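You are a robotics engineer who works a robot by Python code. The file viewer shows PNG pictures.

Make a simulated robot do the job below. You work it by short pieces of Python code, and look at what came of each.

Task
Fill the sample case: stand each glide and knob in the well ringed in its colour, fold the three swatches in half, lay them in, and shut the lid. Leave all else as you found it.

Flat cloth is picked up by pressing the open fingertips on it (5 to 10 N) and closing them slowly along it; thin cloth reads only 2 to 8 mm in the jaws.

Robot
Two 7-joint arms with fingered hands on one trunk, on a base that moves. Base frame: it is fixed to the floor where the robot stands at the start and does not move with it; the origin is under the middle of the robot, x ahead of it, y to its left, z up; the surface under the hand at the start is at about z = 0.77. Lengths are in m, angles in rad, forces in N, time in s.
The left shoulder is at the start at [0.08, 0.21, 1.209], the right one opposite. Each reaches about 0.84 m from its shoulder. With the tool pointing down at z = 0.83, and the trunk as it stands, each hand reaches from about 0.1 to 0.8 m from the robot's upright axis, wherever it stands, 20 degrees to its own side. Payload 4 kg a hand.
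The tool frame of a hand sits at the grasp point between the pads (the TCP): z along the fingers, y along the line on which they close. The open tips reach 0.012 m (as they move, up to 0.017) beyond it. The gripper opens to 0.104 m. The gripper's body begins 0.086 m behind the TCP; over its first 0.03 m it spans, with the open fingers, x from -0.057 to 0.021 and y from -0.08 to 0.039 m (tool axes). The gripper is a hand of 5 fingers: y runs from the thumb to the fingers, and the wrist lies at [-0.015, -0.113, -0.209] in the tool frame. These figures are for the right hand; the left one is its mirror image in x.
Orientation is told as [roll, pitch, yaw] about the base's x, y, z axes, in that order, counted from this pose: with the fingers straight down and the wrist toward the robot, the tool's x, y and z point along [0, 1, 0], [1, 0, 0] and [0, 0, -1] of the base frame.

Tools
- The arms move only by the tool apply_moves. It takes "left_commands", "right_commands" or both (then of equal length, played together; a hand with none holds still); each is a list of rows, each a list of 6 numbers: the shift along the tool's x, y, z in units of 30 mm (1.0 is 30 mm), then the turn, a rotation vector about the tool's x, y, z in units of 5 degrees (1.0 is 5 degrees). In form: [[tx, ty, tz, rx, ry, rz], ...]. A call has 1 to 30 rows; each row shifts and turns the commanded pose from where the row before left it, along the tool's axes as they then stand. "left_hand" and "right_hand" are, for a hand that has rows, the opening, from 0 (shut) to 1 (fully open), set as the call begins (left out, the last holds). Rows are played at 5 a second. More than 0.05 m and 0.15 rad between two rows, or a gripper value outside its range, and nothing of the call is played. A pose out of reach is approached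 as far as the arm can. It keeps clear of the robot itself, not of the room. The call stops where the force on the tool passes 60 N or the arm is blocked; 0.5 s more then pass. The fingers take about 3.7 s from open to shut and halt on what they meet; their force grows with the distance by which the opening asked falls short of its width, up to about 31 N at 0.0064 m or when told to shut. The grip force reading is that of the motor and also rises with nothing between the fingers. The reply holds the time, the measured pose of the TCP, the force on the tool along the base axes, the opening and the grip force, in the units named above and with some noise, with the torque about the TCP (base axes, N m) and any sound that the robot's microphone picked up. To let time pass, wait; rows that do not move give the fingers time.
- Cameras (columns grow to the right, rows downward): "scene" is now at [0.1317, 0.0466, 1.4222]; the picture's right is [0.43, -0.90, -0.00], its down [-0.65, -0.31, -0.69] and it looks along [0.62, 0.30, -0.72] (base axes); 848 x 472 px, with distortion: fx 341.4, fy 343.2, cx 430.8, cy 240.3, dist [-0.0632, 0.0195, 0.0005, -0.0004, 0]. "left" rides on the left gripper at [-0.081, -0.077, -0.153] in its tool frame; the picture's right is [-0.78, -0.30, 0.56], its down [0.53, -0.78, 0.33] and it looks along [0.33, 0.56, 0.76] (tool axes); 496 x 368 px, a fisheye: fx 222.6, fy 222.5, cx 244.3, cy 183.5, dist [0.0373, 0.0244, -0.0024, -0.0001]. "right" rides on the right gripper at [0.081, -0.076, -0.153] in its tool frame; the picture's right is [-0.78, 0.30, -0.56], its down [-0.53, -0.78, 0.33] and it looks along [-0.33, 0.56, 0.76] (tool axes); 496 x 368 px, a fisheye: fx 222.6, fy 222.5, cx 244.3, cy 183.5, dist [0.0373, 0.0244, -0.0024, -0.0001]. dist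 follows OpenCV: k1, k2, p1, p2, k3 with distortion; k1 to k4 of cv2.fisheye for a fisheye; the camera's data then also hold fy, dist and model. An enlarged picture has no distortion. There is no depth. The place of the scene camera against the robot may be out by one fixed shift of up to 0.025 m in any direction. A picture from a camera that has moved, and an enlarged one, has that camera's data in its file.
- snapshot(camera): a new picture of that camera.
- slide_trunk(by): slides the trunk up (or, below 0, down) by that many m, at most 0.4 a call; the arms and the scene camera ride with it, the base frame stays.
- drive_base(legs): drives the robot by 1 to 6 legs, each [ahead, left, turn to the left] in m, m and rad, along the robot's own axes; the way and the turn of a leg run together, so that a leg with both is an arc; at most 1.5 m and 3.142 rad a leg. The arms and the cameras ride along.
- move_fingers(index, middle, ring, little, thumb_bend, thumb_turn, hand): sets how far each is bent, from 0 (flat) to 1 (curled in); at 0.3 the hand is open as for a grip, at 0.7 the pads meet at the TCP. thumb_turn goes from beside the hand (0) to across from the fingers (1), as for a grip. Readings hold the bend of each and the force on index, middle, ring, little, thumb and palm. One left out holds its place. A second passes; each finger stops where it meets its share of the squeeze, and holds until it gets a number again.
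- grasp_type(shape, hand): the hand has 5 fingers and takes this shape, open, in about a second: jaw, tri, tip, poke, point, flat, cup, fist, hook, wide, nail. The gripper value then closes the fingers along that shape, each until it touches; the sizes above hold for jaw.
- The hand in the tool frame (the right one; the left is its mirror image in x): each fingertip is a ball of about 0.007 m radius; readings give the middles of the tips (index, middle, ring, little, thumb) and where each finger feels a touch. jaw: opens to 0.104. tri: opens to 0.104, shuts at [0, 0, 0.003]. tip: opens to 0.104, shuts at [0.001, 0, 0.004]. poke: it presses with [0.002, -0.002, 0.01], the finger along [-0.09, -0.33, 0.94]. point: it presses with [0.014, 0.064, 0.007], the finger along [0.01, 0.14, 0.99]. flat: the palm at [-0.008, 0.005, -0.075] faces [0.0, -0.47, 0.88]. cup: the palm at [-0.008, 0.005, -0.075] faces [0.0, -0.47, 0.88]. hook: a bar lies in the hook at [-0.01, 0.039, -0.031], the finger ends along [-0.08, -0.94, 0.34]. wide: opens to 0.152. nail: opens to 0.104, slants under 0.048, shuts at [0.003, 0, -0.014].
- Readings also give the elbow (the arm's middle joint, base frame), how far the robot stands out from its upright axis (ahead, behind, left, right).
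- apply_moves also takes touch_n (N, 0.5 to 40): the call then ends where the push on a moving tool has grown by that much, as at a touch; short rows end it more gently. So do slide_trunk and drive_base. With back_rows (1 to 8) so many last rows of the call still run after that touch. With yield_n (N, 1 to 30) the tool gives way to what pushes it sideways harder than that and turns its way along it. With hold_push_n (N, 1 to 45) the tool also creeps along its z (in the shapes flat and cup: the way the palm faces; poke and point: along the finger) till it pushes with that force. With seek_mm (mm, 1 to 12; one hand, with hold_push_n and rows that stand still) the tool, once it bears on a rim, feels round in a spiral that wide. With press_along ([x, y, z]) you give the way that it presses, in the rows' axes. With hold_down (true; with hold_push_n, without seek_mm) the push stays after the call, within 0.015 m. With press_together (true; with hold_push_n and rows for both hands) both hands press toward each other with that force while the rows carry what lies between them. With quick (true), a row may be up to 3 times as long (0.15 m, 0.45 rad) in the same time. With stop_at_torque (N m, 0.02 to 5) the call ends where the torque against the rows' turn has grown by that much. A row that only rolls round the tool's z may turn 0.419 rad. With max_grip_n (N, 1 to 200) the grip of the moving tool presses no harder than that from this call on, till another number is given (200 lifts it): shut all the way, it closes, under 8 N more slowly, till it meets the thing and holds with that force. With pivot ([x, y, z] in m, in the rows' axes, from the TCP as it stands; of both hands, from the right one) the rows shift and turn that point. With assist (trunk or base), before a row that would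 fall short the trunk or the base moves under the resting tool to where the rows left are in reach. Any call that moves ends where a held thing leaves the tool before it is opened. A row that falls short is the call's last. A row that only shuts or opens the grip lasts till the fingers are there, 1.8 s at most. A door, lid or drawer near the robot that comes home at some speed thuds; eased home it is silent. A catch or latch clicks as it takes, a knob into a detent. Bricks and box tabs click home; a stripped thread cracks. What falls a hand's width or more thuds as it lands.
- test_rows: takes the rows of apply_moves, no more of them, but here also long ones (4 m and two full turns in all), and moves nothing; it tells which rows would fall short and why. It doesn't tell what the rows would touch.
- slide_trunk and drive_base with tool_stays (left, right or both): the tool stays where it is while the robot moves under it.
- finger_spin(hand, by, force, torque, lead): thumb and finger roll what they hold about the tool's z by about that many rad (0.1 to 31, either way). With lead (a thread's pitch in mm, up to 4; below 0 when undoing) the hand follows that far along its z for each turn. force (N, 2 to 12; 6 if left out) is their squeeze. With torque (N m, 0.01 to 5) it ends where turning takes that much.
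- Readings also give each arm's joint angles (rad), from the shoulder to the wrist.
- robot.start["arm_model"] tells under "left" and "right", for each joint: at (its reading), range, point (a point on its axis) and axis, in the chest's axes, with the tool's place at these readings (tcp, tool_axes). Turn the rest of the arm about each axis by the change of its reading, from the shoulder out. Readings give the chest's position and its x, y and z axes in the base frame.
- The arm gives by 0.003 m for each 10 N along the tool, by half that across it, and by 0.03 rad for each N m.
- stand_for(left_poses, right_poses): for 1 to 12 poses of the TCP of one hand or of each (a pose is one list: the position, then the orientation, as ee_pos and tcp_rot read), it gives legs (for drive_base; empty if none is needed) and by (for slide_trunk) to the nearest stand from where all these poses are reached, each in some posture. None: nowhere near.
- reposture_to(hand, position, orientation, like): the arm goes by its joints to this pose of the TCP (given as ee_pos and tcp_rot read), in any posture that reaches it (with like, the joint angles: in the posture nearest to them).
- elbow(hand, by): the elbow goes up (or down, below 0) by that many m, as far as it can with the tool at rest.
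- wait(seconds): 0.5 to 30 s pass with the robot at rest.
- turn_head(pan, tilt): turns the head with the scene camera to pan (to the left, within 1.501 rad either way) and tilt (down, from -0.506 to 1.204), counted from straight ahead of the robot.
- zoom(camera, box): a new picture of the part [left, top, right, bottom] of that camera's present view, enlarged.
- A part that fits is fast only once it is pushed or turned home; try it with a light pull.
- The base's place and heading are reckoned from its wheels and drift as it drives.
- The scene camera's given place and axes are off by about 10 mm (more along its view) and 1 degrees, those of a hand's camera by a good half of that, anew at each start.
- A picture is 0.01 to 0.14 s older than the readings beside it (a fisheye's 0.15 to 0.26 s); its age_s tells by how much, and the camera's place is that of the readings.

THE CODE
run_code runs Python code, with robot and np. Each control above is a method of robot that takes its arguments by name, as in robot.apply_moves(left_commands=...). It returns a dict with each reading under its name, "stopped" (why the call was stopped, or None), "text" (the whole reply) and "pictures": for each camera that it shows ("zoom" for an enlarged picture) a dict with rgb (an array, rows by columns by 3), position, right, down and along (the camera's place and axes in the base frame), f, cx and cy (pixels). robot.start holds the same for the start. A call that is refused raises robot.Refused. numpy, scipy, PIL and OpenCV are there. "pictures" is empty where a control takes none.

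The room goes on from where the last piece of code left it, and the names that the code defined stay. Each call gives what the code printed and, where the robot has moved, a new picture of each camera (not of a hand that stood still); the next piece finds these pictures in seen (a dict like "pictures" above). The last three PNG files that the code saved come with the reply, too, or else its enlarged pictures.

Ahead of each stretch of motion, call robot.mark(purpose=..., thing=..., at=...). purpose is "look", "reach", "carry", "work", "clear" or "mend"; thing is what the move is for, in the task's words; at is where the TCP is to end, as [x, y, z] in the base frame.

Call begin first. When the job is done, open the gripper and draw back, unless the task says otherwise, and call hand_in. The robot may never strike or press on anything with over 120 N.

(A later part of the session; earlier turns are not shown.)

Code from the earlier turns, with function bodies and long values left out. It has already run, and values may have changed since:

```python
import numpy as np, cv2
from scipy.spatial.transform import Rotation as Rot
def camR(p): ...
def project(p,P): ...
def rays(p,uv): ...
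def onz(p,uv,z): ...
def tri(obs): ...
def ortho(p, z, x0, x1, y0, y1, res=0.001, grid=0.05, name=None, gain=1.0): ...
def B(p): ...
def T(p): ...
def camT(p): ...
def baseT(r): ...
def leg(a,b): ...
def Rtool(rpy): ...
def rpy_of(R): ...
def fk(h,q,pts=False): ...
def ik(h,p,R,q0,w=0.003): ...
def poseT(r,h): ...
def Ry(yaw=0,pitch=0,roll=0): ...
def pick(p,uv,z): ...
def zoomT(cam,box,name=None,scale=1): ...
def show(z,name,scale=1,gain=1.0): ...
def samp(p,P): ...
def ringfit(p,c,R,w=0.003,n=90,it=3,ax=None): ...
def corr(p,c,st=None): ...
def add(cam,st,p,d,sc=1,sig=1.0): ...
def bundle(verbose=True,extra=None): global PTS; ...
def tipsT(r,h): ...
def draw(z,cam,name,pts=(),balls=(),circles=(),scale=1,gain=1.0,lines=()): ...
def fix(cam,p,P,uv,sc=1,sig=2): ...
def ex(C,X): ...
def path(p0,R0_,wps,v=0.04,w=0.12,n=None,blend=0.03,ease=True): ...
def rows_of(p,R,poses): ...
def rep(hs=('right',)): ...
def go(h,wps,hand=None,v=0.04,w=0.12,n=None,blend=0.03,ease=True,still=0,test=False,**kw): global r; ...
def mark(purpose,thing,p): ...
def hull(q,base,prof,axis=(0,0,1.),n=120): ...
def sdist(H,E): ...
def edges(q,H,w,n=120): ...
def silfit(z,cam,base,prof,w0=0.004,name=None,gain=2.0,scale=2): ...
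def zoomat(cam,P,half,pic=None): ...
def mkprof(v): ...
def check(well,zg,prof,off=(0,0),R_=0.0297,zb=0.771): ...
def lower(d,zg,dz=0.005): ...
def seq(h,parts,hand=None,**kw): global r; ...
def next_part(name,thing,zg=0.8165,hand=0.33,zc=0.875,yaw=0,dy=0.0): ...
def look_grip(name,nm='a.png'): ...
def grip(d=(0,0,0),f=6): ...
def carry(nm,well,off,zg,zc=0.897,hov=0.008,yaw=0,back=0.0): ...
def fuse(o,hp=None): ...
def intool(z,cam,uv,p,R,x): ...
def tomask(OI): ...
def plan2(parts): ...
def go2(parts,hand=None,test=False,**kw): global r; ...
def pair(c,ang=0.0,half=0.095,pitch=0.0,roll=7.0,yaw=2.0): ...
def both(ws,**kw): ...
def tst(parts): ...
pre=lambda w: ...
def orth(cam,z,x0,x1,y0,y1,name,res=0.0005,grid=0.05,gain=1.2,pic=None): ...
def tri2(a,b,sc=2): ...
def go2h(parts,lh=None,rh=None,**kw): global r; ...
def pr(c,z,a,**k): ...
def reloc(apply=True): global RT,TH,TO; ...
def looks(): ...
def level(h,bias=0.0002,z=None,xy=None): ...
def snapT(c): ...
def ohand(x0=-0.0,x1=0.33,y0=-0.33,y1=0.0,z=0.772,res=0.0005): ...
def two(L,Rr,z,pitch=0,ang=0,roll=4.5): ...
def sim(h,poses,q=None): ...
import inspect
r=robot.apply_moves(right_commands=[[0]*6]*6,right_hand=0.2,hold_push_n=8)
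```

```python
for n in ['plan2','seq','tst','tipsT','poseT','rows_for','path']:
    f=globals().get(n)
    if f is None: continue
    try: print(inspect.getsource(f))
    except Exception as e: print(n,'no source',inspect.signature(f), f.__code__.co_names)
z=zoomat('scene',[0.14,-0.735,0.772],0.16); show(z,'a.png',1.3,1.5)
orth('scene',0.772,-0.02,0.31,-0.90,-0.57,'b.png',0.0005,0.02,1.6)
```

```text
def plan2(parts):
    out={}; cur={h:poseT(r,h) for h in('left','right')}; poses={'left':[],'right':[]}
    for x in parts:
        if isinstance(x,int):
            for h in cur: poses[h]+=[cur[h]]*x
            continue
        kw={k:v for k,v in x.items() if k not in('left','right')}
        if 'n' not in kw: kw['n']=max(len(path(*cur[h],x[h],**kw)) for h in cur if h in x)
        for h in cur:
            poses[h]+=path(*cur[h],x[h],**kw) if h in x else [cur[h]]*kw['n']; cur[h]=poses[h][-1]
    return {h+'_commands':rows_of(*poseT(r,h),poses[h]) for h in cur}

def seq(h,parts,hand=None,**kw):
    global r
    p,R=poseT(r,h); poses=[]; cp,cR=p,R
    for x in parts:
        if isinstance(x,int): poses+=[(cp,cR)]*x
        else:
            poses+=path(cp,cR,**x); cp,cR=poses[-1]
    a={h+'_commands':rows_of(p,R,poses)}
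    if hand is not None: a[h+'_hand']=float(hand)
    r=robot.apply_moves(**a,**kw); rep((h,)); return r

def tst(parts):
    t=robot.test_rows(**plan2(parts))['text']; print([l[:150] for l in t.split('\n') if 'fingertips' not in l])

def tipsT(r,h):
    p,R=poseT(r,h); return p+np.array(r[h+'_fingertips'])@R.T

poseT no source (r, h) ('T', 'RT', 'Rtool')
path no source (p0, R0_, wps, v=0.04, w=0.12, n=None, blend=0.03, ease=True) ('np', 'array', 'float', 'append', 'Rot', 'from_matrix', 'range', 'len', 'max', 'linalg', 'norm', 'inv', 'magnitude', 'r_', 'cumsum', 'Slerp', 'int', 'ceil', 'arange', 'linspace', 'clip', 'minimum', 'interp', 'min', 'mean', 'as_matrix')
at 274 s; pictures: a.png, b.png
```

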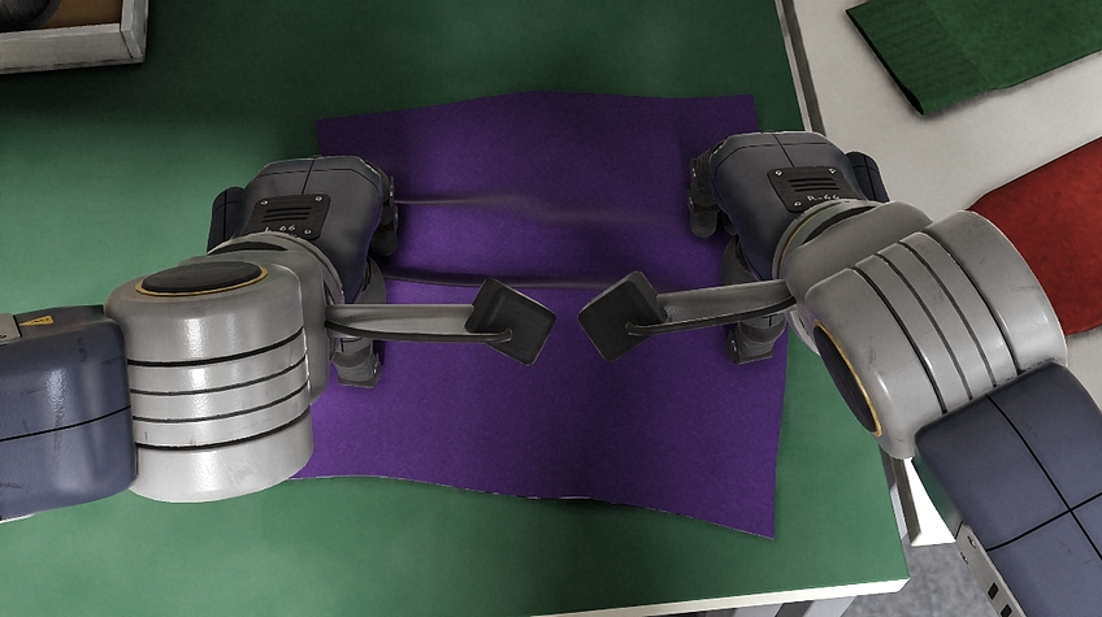

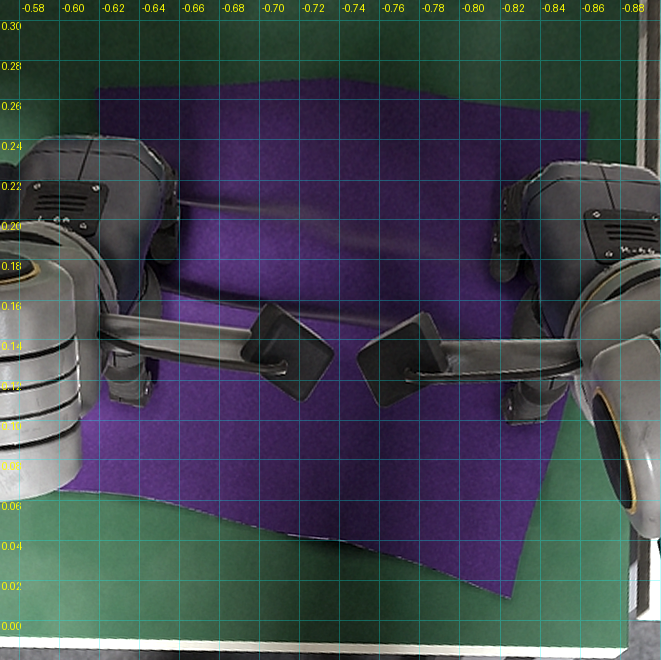

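```python
pL,RL=poseT(r,'left'); pR,RR=poseT(r,'right')
tip=tipsT(r,'left')[:2].mean(0)
Rp=Rot.from_euler('y',4,degrees=True).as_matrix()
p1=tip+Rp@(pL-tip)+[0,0,-0.0008]; R1=Rp@RL
p2=p1+[-0.022,0.002,0]
print(p1,p2)
mark('mend','purple swatch',p2)
go2h([dict(left=[(p1,R1)],right=[(pR+[0,0,0.008],RR)],n=3),dict(left=[(p2,R1)],n=7)],rh=0.5)
print(tipsT(r,'left')[[0,1,4]],tipsT(r,'right')[[0,1,4]])
looks(); ohand(-0.02,0.31,-0.90,-0.57,0.772)
```

```text
[ 0.1497 -0.6403  0.7846] [ 0.1277 -0.6383  0.7846]
t 276.5 stopped None []
left [ 0.1289 -0.6384  0.7845] [-3.9  2.8 -4.1] F [ 4.2 -0.2  2.4] w 0.0531 g 0.1 [0.1, 0.0, 0.1, 0.0, 0.1, 0.0] q [ 0.72  0.85 -2.13  1.75  0.1  -1.14  1.55]
right [ 0.1388 -0.8284  0.7844] [ 3.4 -0.9 -1.9] F [-0.3  0.3 -1.8] w 0.0536 g 0.0 [0.0, 0.0, 0.0, 0.1, 0.1, 0.0] q [-0.57 -0.26  0.27  1.83 -0.13 -0.94  0.43]
["left joints allow a turn about the tool's z of: [6.283, -2.094]", "right joints allow a turn about the tool's z of: [3.491, -2.269]"]
[[ 0.162  -0.6499  0.7789]
 [ 0.1603 -0.6318  0.7804]
 [ 0.0943 -0.6362  0.7827]] [[ 0.1729 -0.8196  0.7811]
 [ 0.1741 -0.838   0.7807]
 [ 0.1052 -0.8272  0.7805]]
at 277 s; pictures: scene, left, a.png, b.png, c.png
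```

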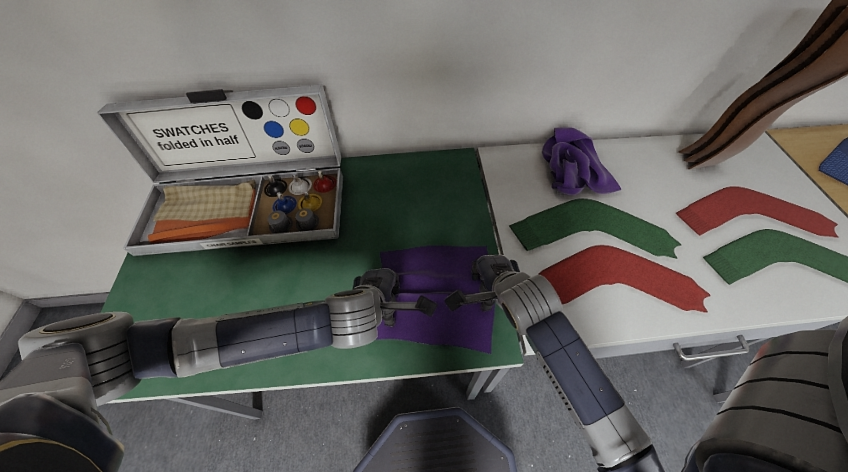

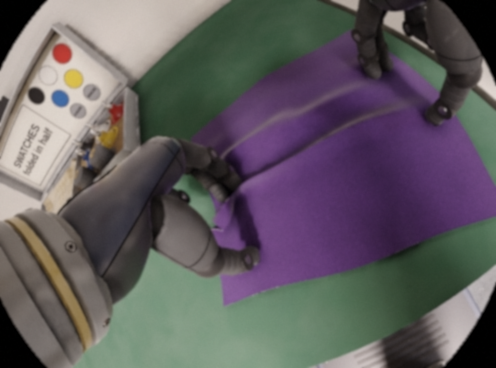

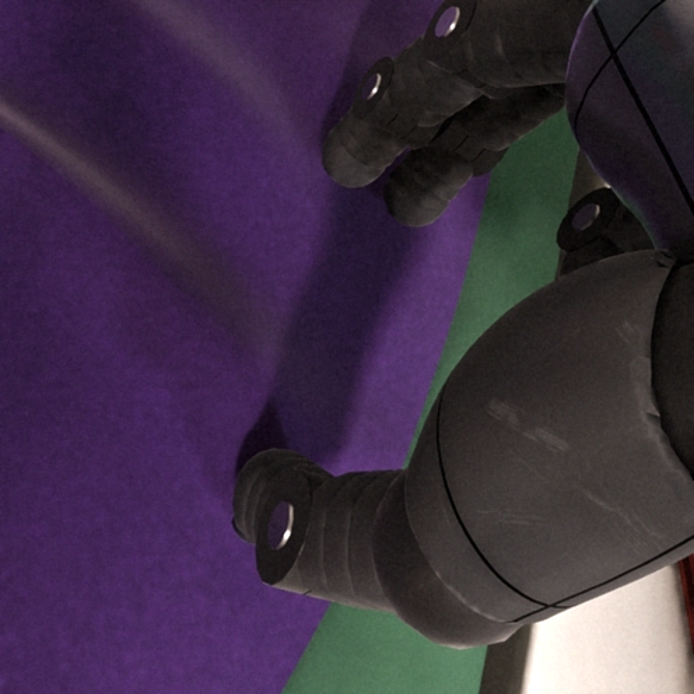

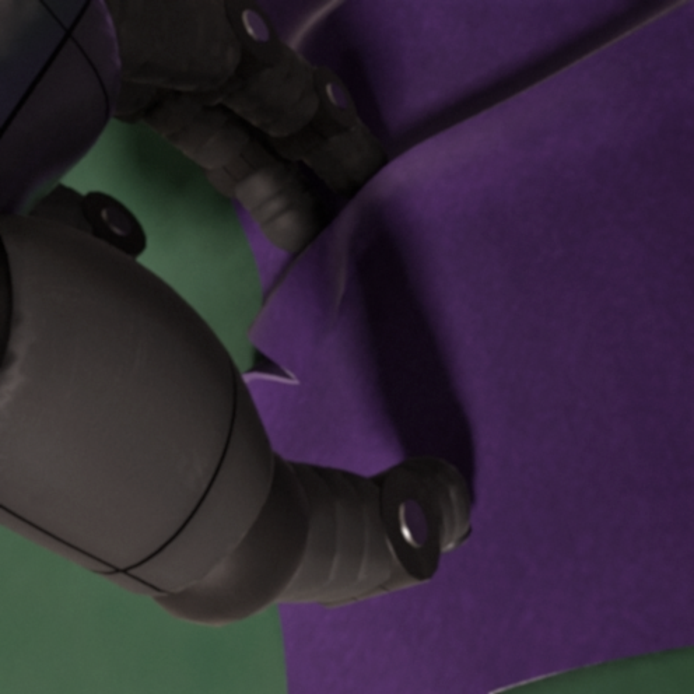

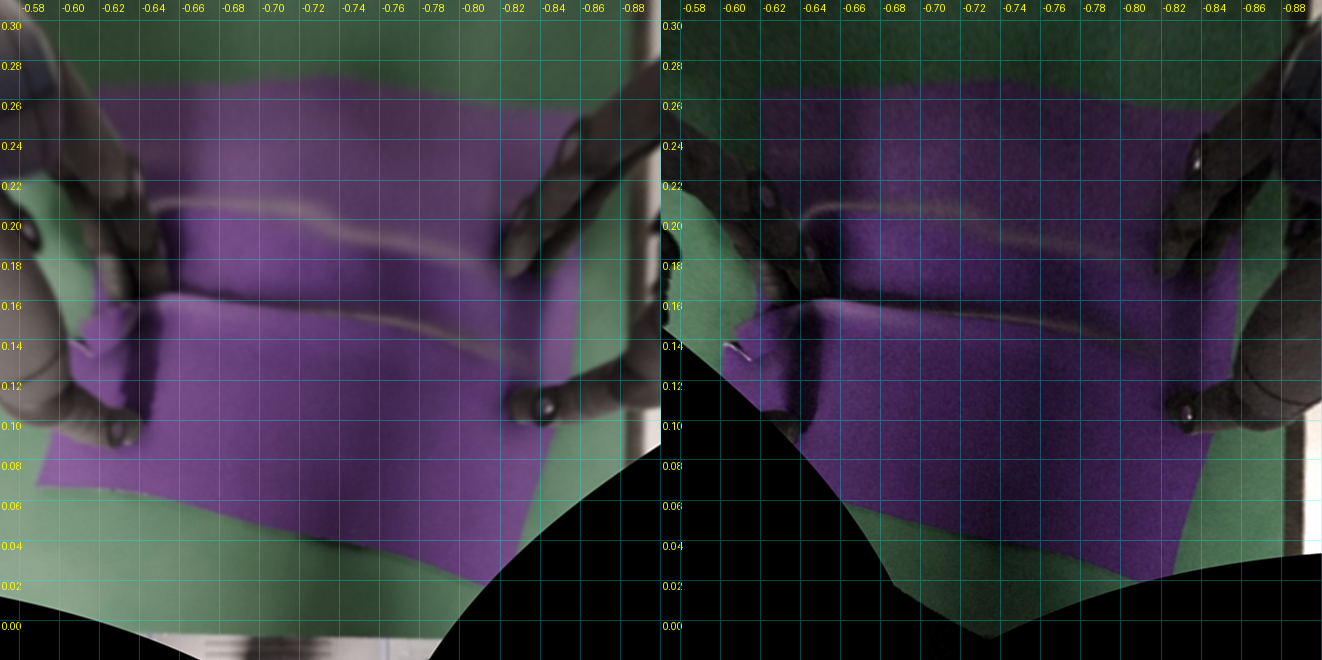

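```python
pL,RL=poseT(r,'left'); pR,RR=poseT(r,'right')
th=tipsT(r,'left')[4]
Rp=Rot.from_euler('y',-11,degrees=True).as_matrix()
th1=th.copy(); th1[2]=0.7782
p1=th1+Rp@(pL-th); R1=Rp@RL
p2=p1+[-0.027,-0.004,0]
print(p1,p2)
mark('mend','purple swatch',p2)
seq('left',[dict(wps=[(p1,R1)],n=4),dict(wps=[(p2,R1)],n=7)])
print(tipsT(r,'left')[[0,1,4]],tipsT(r,'right')[[0,1,4]])
looks(); ohand(-0.02,0.31,-0.90,-0.57,0.772)
```

```text
[ 0.1279 -0.6384  0.7866] [ 0.1009 -0.6424  0.7866]
t 279.2 stopped None []
left [ 0.1017 -0.6418  0.7871] [-3.1 -7.9 -3.8] F [5.1 0.5 5.1] w 0.0539 g 0.0 [0.0, 0.0, 0.0, 0.0, 0.0, 0.0] q [ 0.78  0.76 -2.33  1.82 -0.28 -1.26  1.74]
["left joints allow a turn about the tool's z of: [6.109, -1.571]"]
[[ 0.1353 -0.6531  0.7878]
 [ 0.1364 -0.6353  0.7882]
 [ 0.0679 -0.6395  0.7796]] [[ 0.173  -0.8195  0.7809]
 [ 0.1742 -0.838   0.7805]
 [ 0.1053 -0.8271  0.7803]]
at 279 s; pictures: scene, left, a.png, b.png, c.png
```

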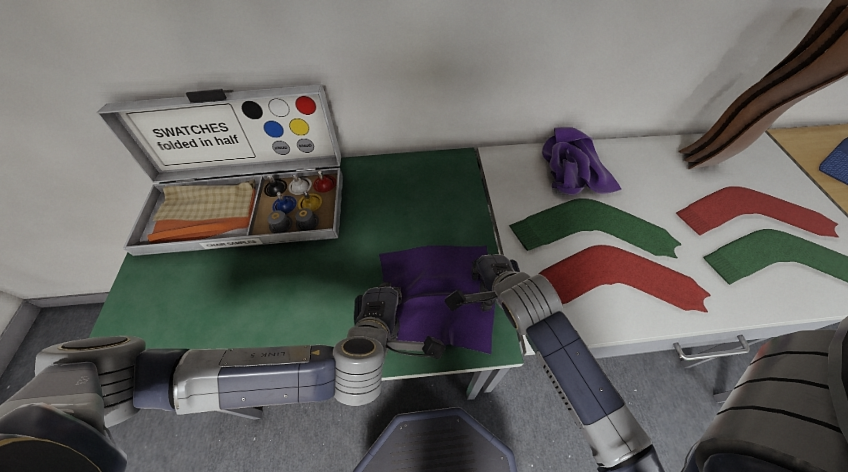

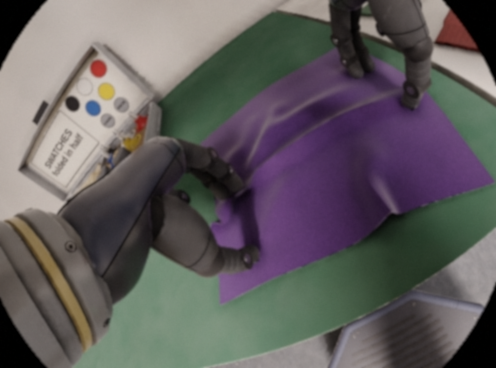

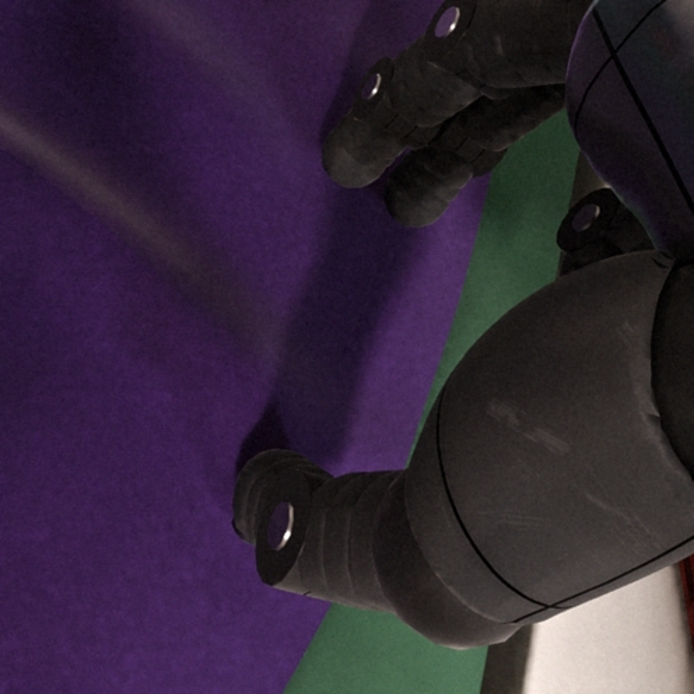

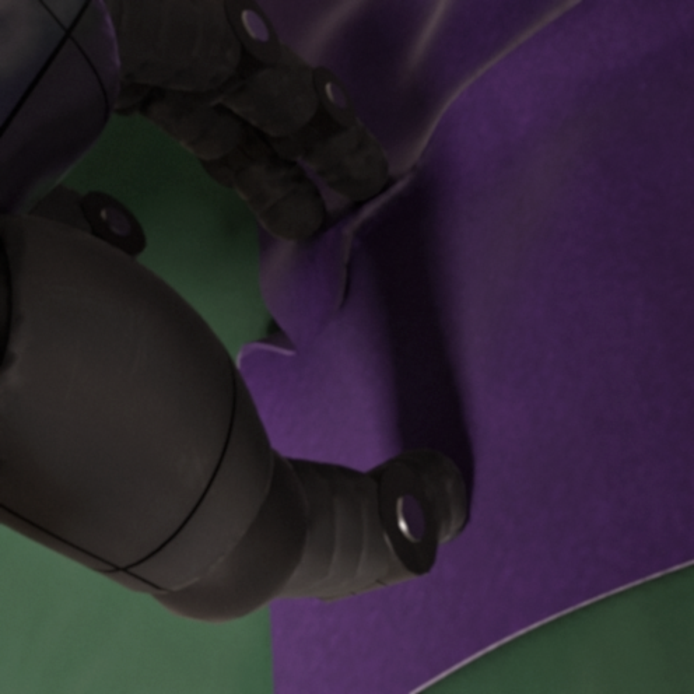

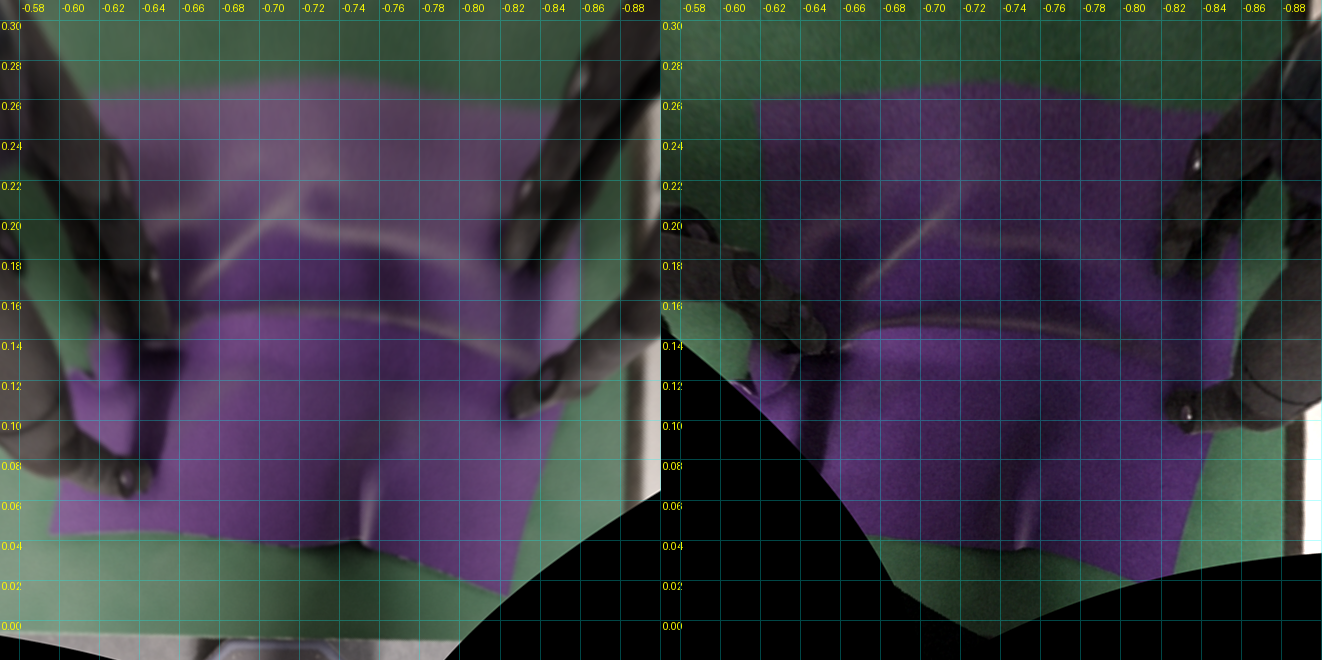

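```python
pL,RL=poseT(r,'left')
th=tipsT(r,'left')[4]
R1=Rot.from_euler('y',-3,degrees=True).as_matrix()@RL
tl=np.array(r['left_fingertips'][4]); tl[1]=-(0.8*0.104+0.014)/2-0.001
p1=th+[-0.022,0.001,-0.0002]-R1@tl
print(p1)
mark('mend','purple swatch',p1)
seq('left',[dict(wps=[(p1,R1)],n=6,ease=False),1],hand=0.8)
print(tipsT(r,'left')[[0,1,4]],tipsT(r,'right')[[0,1,4]])
looks(); ohand(-0.02,0.31,-0.90,-0.57,0.772)
```

```text
[ 0.0939 -0.6418  0.7915]
t 281.1 stopped None []
left [ 0.0898 -0.6433  0.7906] [ -3.1 -10.3  -4. ] F [-2.2  0.9  4.6] w 0.082 g 0.0 [0.1, 0.1, 0.0, 0.1, 0.0, 0.0] q [ 0.8   0.74 -2.4   1.84 -0.36 -1.3   1.79]
["left joints allow a turn about the tool's z of: [5.934, -2.967]"]
[[ 0.138  -0.6562  0.7957]
 [ 0.1397 -0.6381  0.7954]
 [ 0.04   -0.6395  0.7796]] [[ 0.1727 -0.8194  0.7811]
 [ 0.1739 -0.8379  0.7807]
 [ 0.105  -0.827   0.7805]]
at 281 s; pictures: scene, left, a.png, b.png, c.png
```

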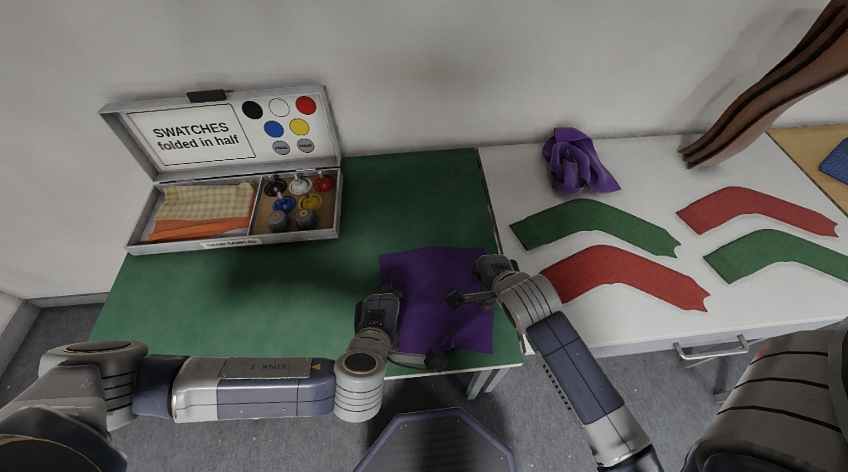

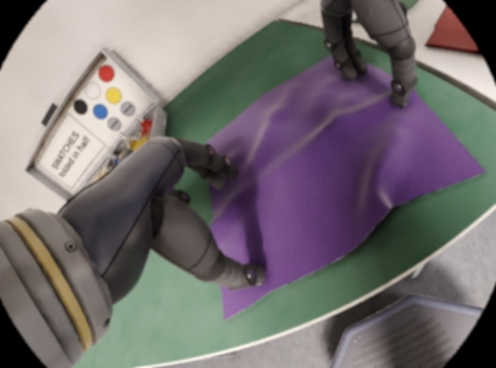

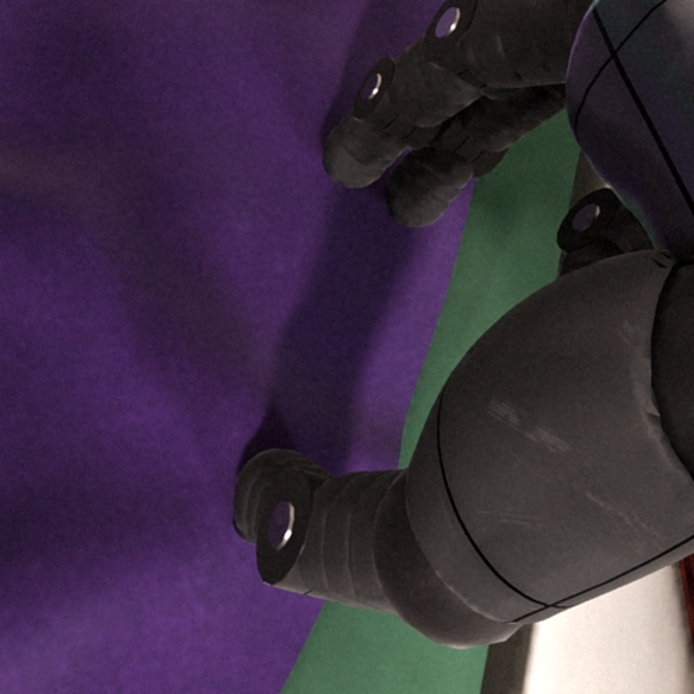

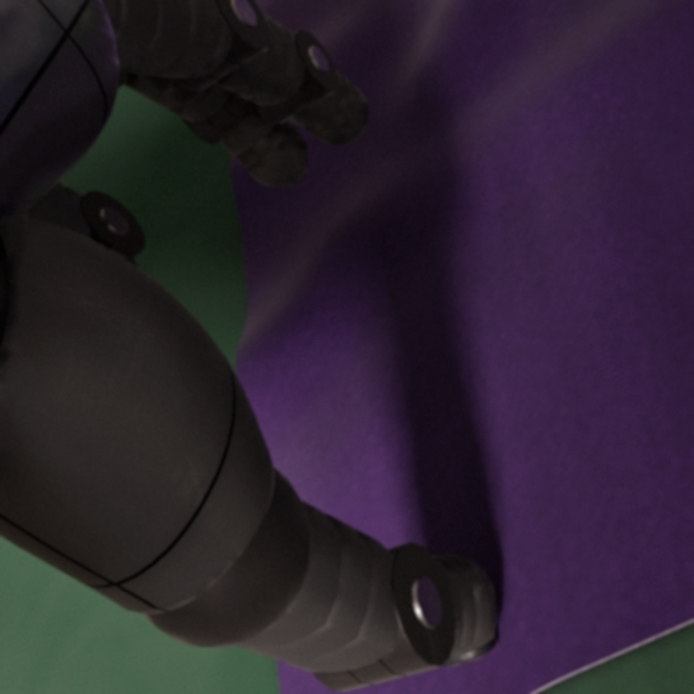

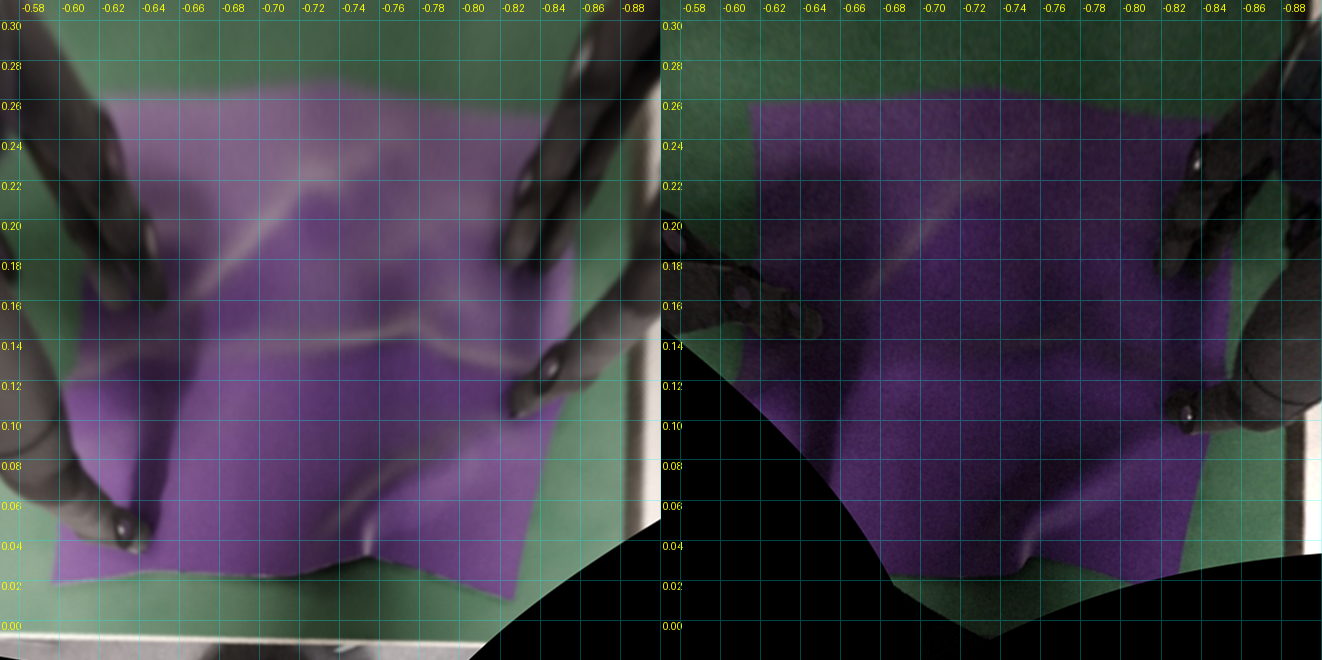

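```python
cU=[0.139,-0.7312]; aU=-3.3
pL,RL=poseT(r,'left'); pR,RR=poseT(r,'right')
wh=pr(cU,0.806,aU,pitch=-2.5); w=pr(cU,0.7852,aU,pitch=-1.0)
mark('reach','purple swatch',w['right'][0])
go2h([dict(left=[(pL+[0.002,0,0.018],None),wh['left']],right=[(pR+[0,0,0.006],None),(w['right'][0]+[0,0,0.008],w['right'][1])],n=6,blend=0.012)])
go2h([both([w],n=7)],lh=0.48,rh=0.48)
print(tipsT(r,'left')[[0,1,4]],tipsT(r,'right')[[0,1,4]])
looks(); ohand(-0.02,0.31,-0.90,-0.57,0.772)
```

```text
t 282.8 stopped None []
left [ 0.1468 -0.6366  0.8055] [-3.2 -3.  -4.4] F [0.4 0.2 0.3] w 0.0846 g 0.1 [0.1, 0.1, 0.1, 0.0, 0.0, 0.0] q [ 0.73  0.86 -2.12  1.79  0.   -1.17  1.56]
right [ 0.1336 -0.8244  0.7937] [ 3.4 -0.9 -2.4] F [ 0.1 -1.4 -0.2] w 0.0536 g 0.1 [0.0, 0.1, 0.0, 0.0, 0.0, 0.0] q [-0.57 -0.27  0.25  1.87 -0.16 -0.97  0.46]
["left joints allow a turn about the tool's z of: [6.283, -1.92]", "right joints allow a turn about the tool's z of: [1.745, -2.094]"]
t 284.5 stopped None []
left [ 0.1442 -0.6371  0.7848] [-3.2 -0.9 -4.4] F [0.7 1.  0.9] w 0.0479 g 0.1 [0.1, 0.0, 0.0, 0.0, 0.0, 0.0] q [ 0.72  0.84 -2.13  1.73  0.02 -1.13  1.56]
right [ 0.1337 -0.8251  0.785 ] [ 3.4 -0.9 -2.4] F [-0.1 -3.1 -0.1] w 0.0491 g 0.1 [0.0, 0.0, 0.0, 0.0, 0.0, 0.1] q [-0.57 -0.28  0.25  1.84 -0.16 -0.94  0.47]
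["left joints allow a turn about the tool's z of: [6.283, -2.094]", "right joints allow a turn about the tool's z of: [3.491, -2.094]"]
[[ 0.1754 -0.6481  0.7827]
 [ 0.1771 -0.6303  0.7808]
 [ 0.1111 -0.6341  0.7812]] [[ 0.1666 -0.8168  0.7814]
 [ 0.1653 -0.8352  0.7812]
 [ 0.1007 -0.8233  0.7823]]
at 285 s; pictures: scene, right, left, a.png, b.png, c.png
```

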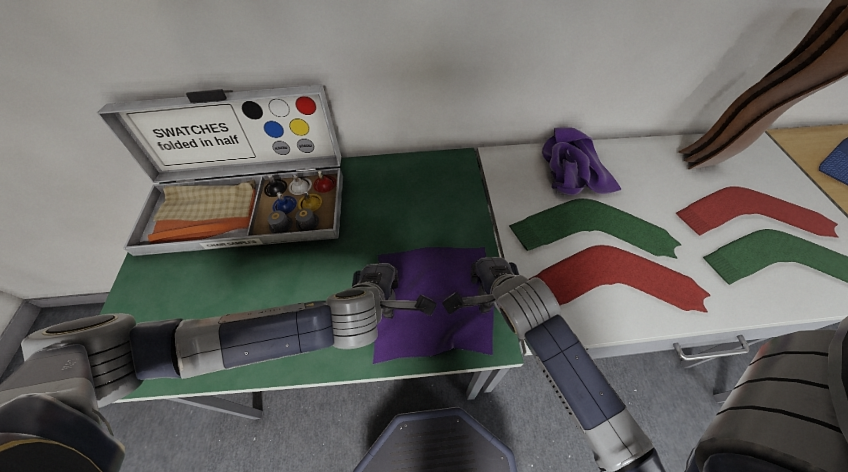

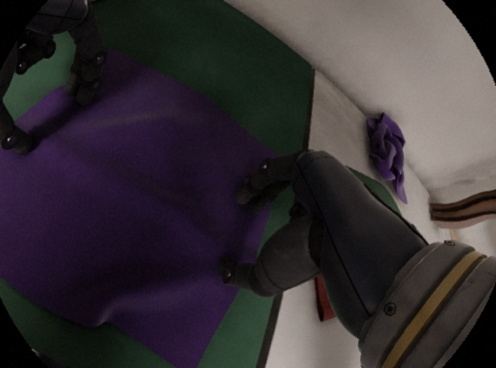

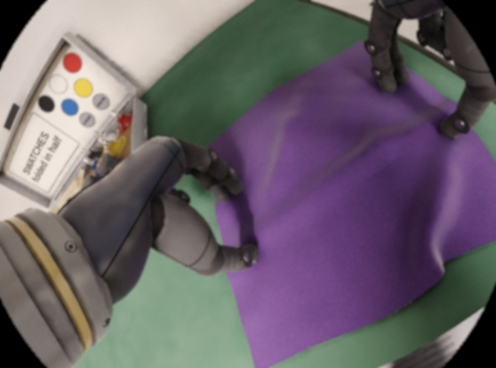

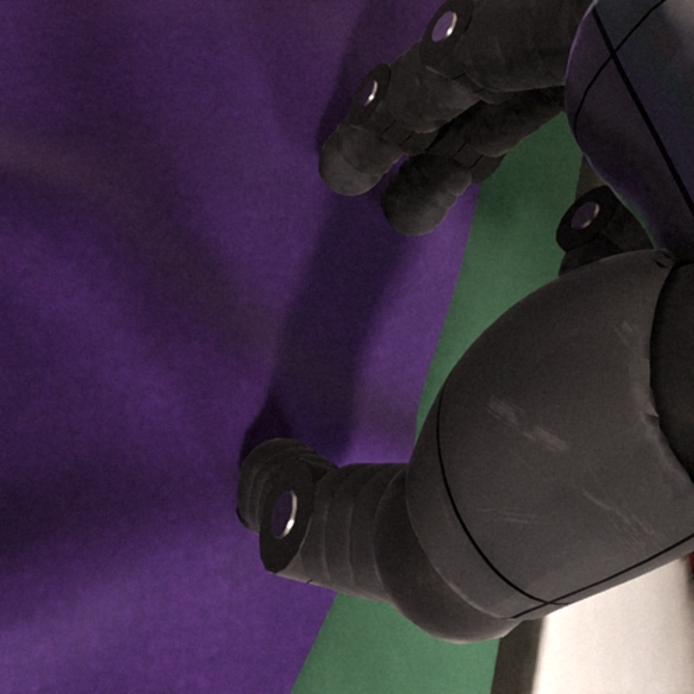

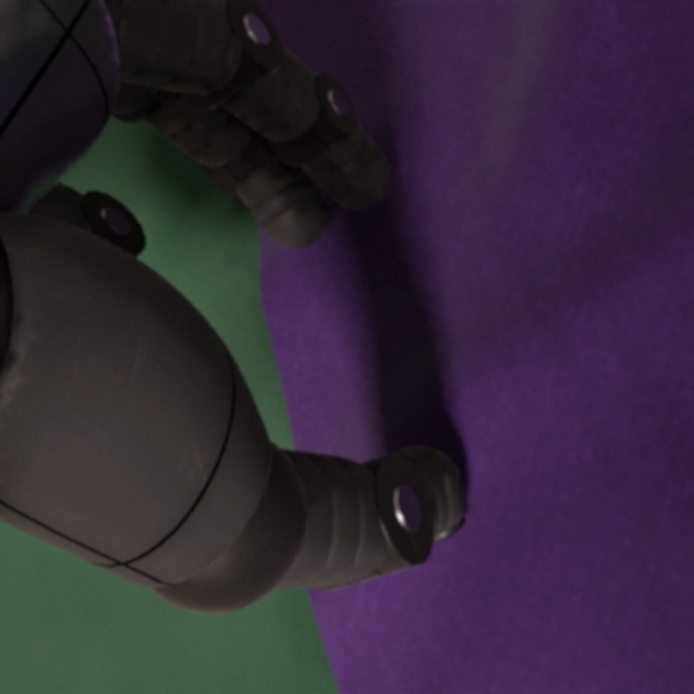

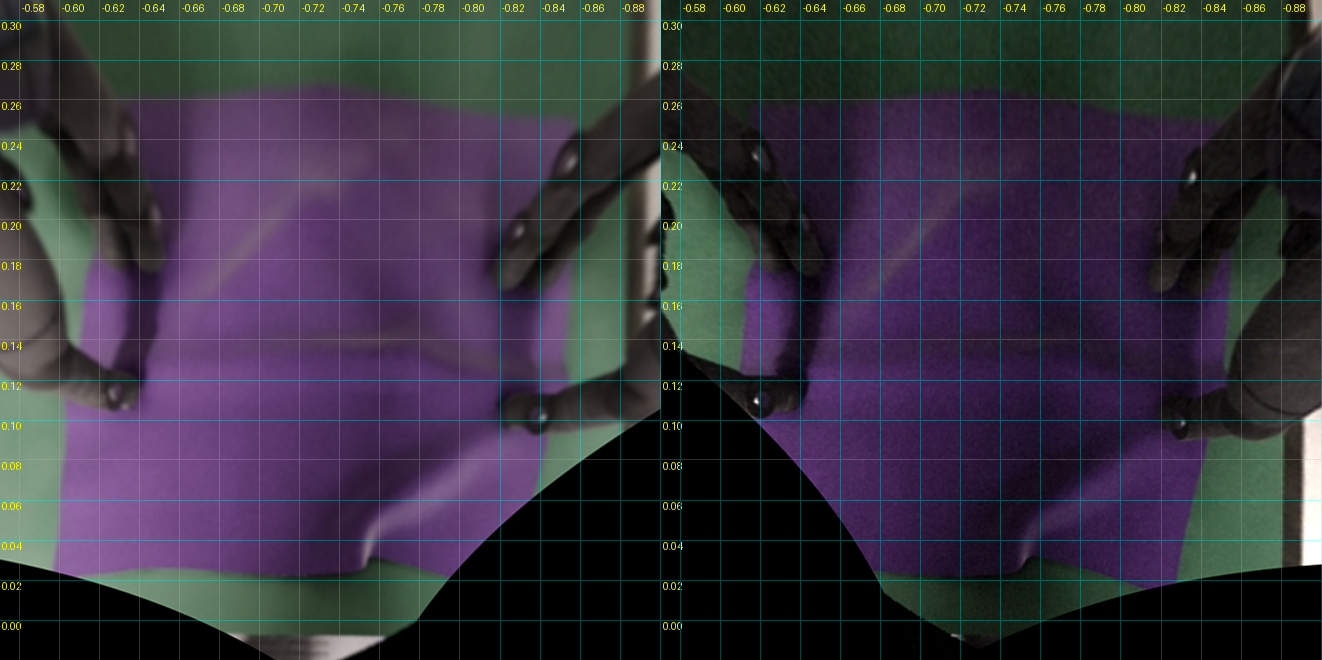

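```python
mark('work','purple swatch',poseT(r,'right')[0])
pR,RR=poseT(r,'right')
go2h([dict(right=[(pR,Rot.from_euler('y',-0.6,degrees=True).as_matrix()@RR)],n=2),3],hold_push_n=6)
print(tipsT(r,'left')[[0,1,4]],tipsT(r,'right')[[0,1,4]])
go2h([6],lh=0.2,rh=0.2,hold_push_n=6)
print(tipsT(r,'left')[[0,1,4]],tipsT(r,'right')[[0,1,4]])
looks(); ohand(-0.02,0.31,-0.90,-0.57,0.772)
```

```text
t 286.0 stopped None []
left [ 0.1444 -0.6371  0.7828] [-3.2 -1.  -4.4] F [-0.2  1.6  5.2] w 0.05 g 0.1 [0.1, 0.1, 0.0, 0.0, 0.0, 0.0] q [ 0.72  0.84 -2.13  1.72  0.02 -1.12  1.57]
right [ 0.134  -0.8246  0.7827] [ 3.5 -1.6 -2.3] F [-0.4 -1.7  5.1] w 0.0495 g 0.0 [0.0, 0.1, 0.1, 0.0, 0.0, 0.0] q [-0.57 -0.28  0.24  1.83 -0.17 -0.92  0.48]
["left joints allow a turn about the tool's z of: [6.283, -2.094]", "right joints allow a turn about the tool's z of: [3.491, -2.269]"]
[[ 0.1756 -0.6481  0.7807]
 [ 0.1773 -0.6304  0.7788]
 [ 0.1113 -0.6342  0.7792]] [[ 0.1669 -0.8162  0.7795]
 [ 0.1657 -0.8346  0.7793]
 [ 0.1011 -0.8229  0.7796]]
t 289.1 stopped None []
left [ 0.1451 -0.638   0.7818] [-3.3 -1.  -4.4] F [1.9 0.9 5.6] w 0.0073 g 0.8 [0.1, 0.0, 0.0, 0.0, 0.1, 0.1] q [ 0.71  0.83 -2.13  1.72  0.02 -1.12  1.57]
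right [ 0.1359 -0.8247  0.7812] [ 3.5 -2.2 -2.4] F [ 1.9 -0.8  5.9] w 0.0083 g 1.0 [0.0, 0.1, 0.0, 0.0, 0.0, 0.0] q [-0.57 -0.28  0.24  1.82 -0.18 -0.9   0.49]
["left joints allow a turn about the tool's z of: [6.283, -2.094]", "right joints allow a turn about the tool's z of: [3.491, -2.269]"]
[[ 0.1505 -0.6469  0.7792]
 [ 0.1526 -0.6305  0.7784]
 [ 0.1367 -0.6381  0.7815]] [[ 0.1464 -0.8153  0.7774]
 [ 0.1435 -0.8338  0.7774]
 [ 0.128  -0.8233  0.779 ]]
at 289 s; pictures: scene, right, left, a.png, b.png, c.png
```

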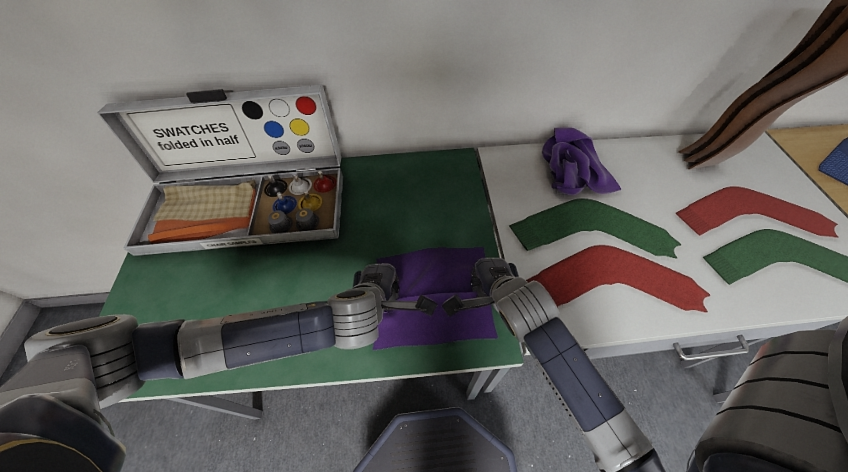

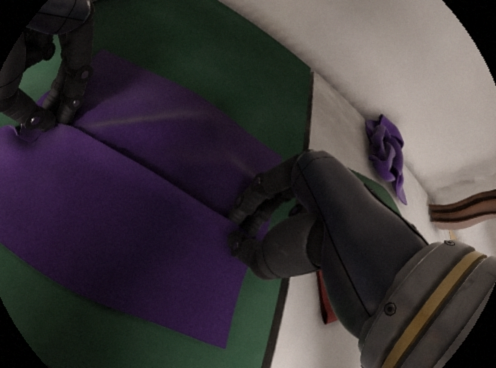

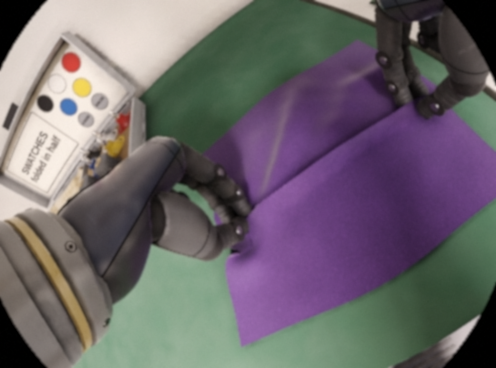

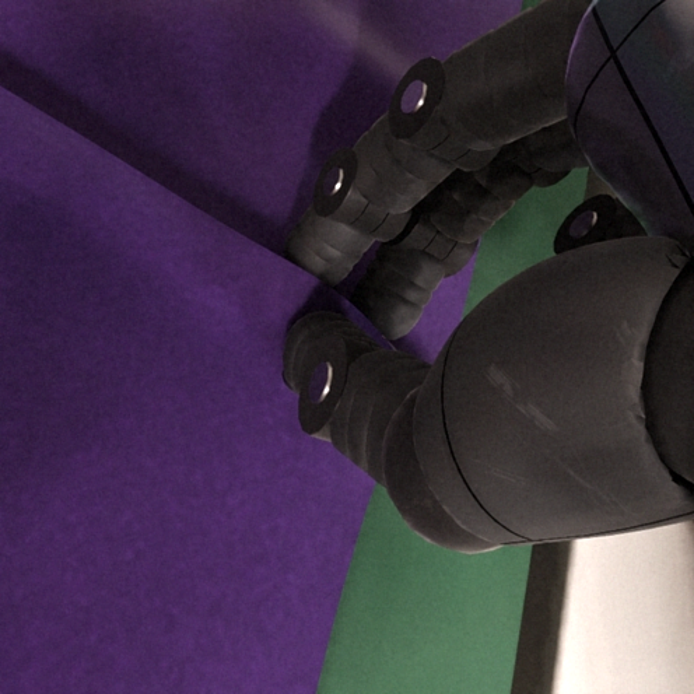

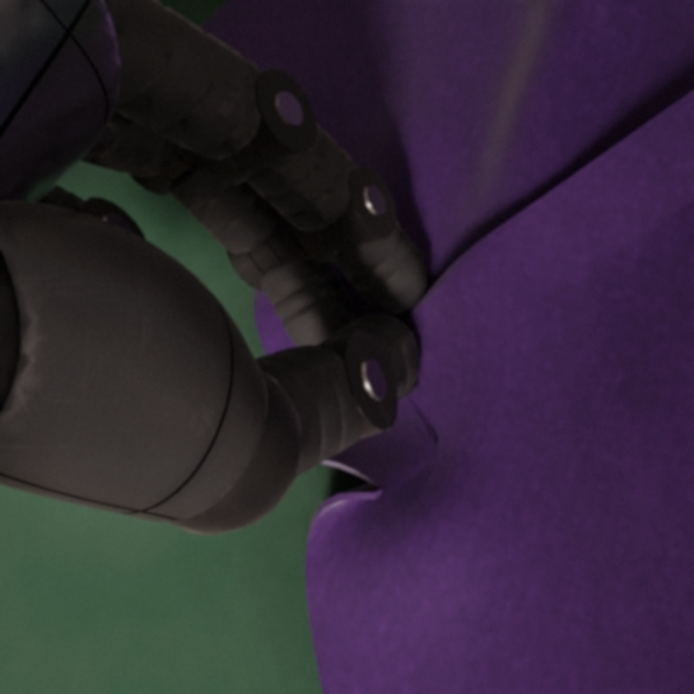

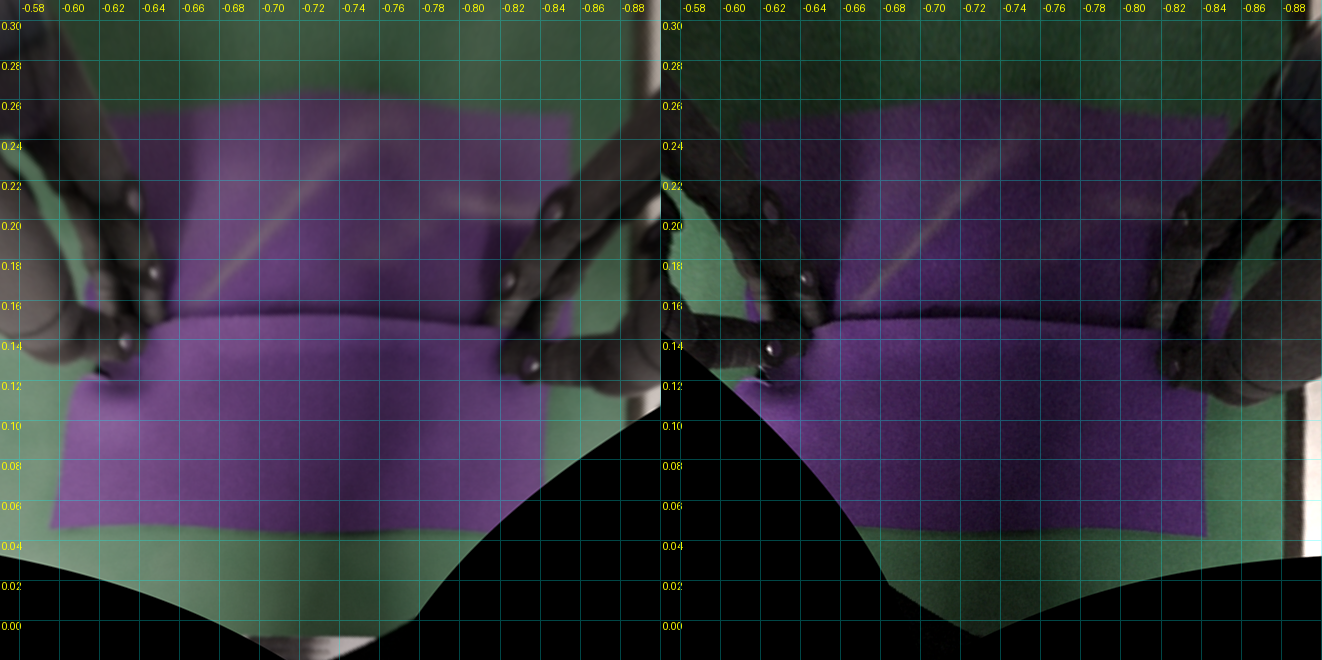

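```python
z=zoomat('left',[0.135,-0.63,0.778],0.035); show(z,'a.png',1.6,1.6)
z=zoomat('right',[0.135,-0.635,0.778],0.05); show(z,'b.png',1.6,2.2)
z=zoomat('left',[0.135,-0.825,0.778],0.05); show(z,'c.png',1.6,1.5)
```

```text
at 289 s; pictures: a.png, b.png, c.png
```

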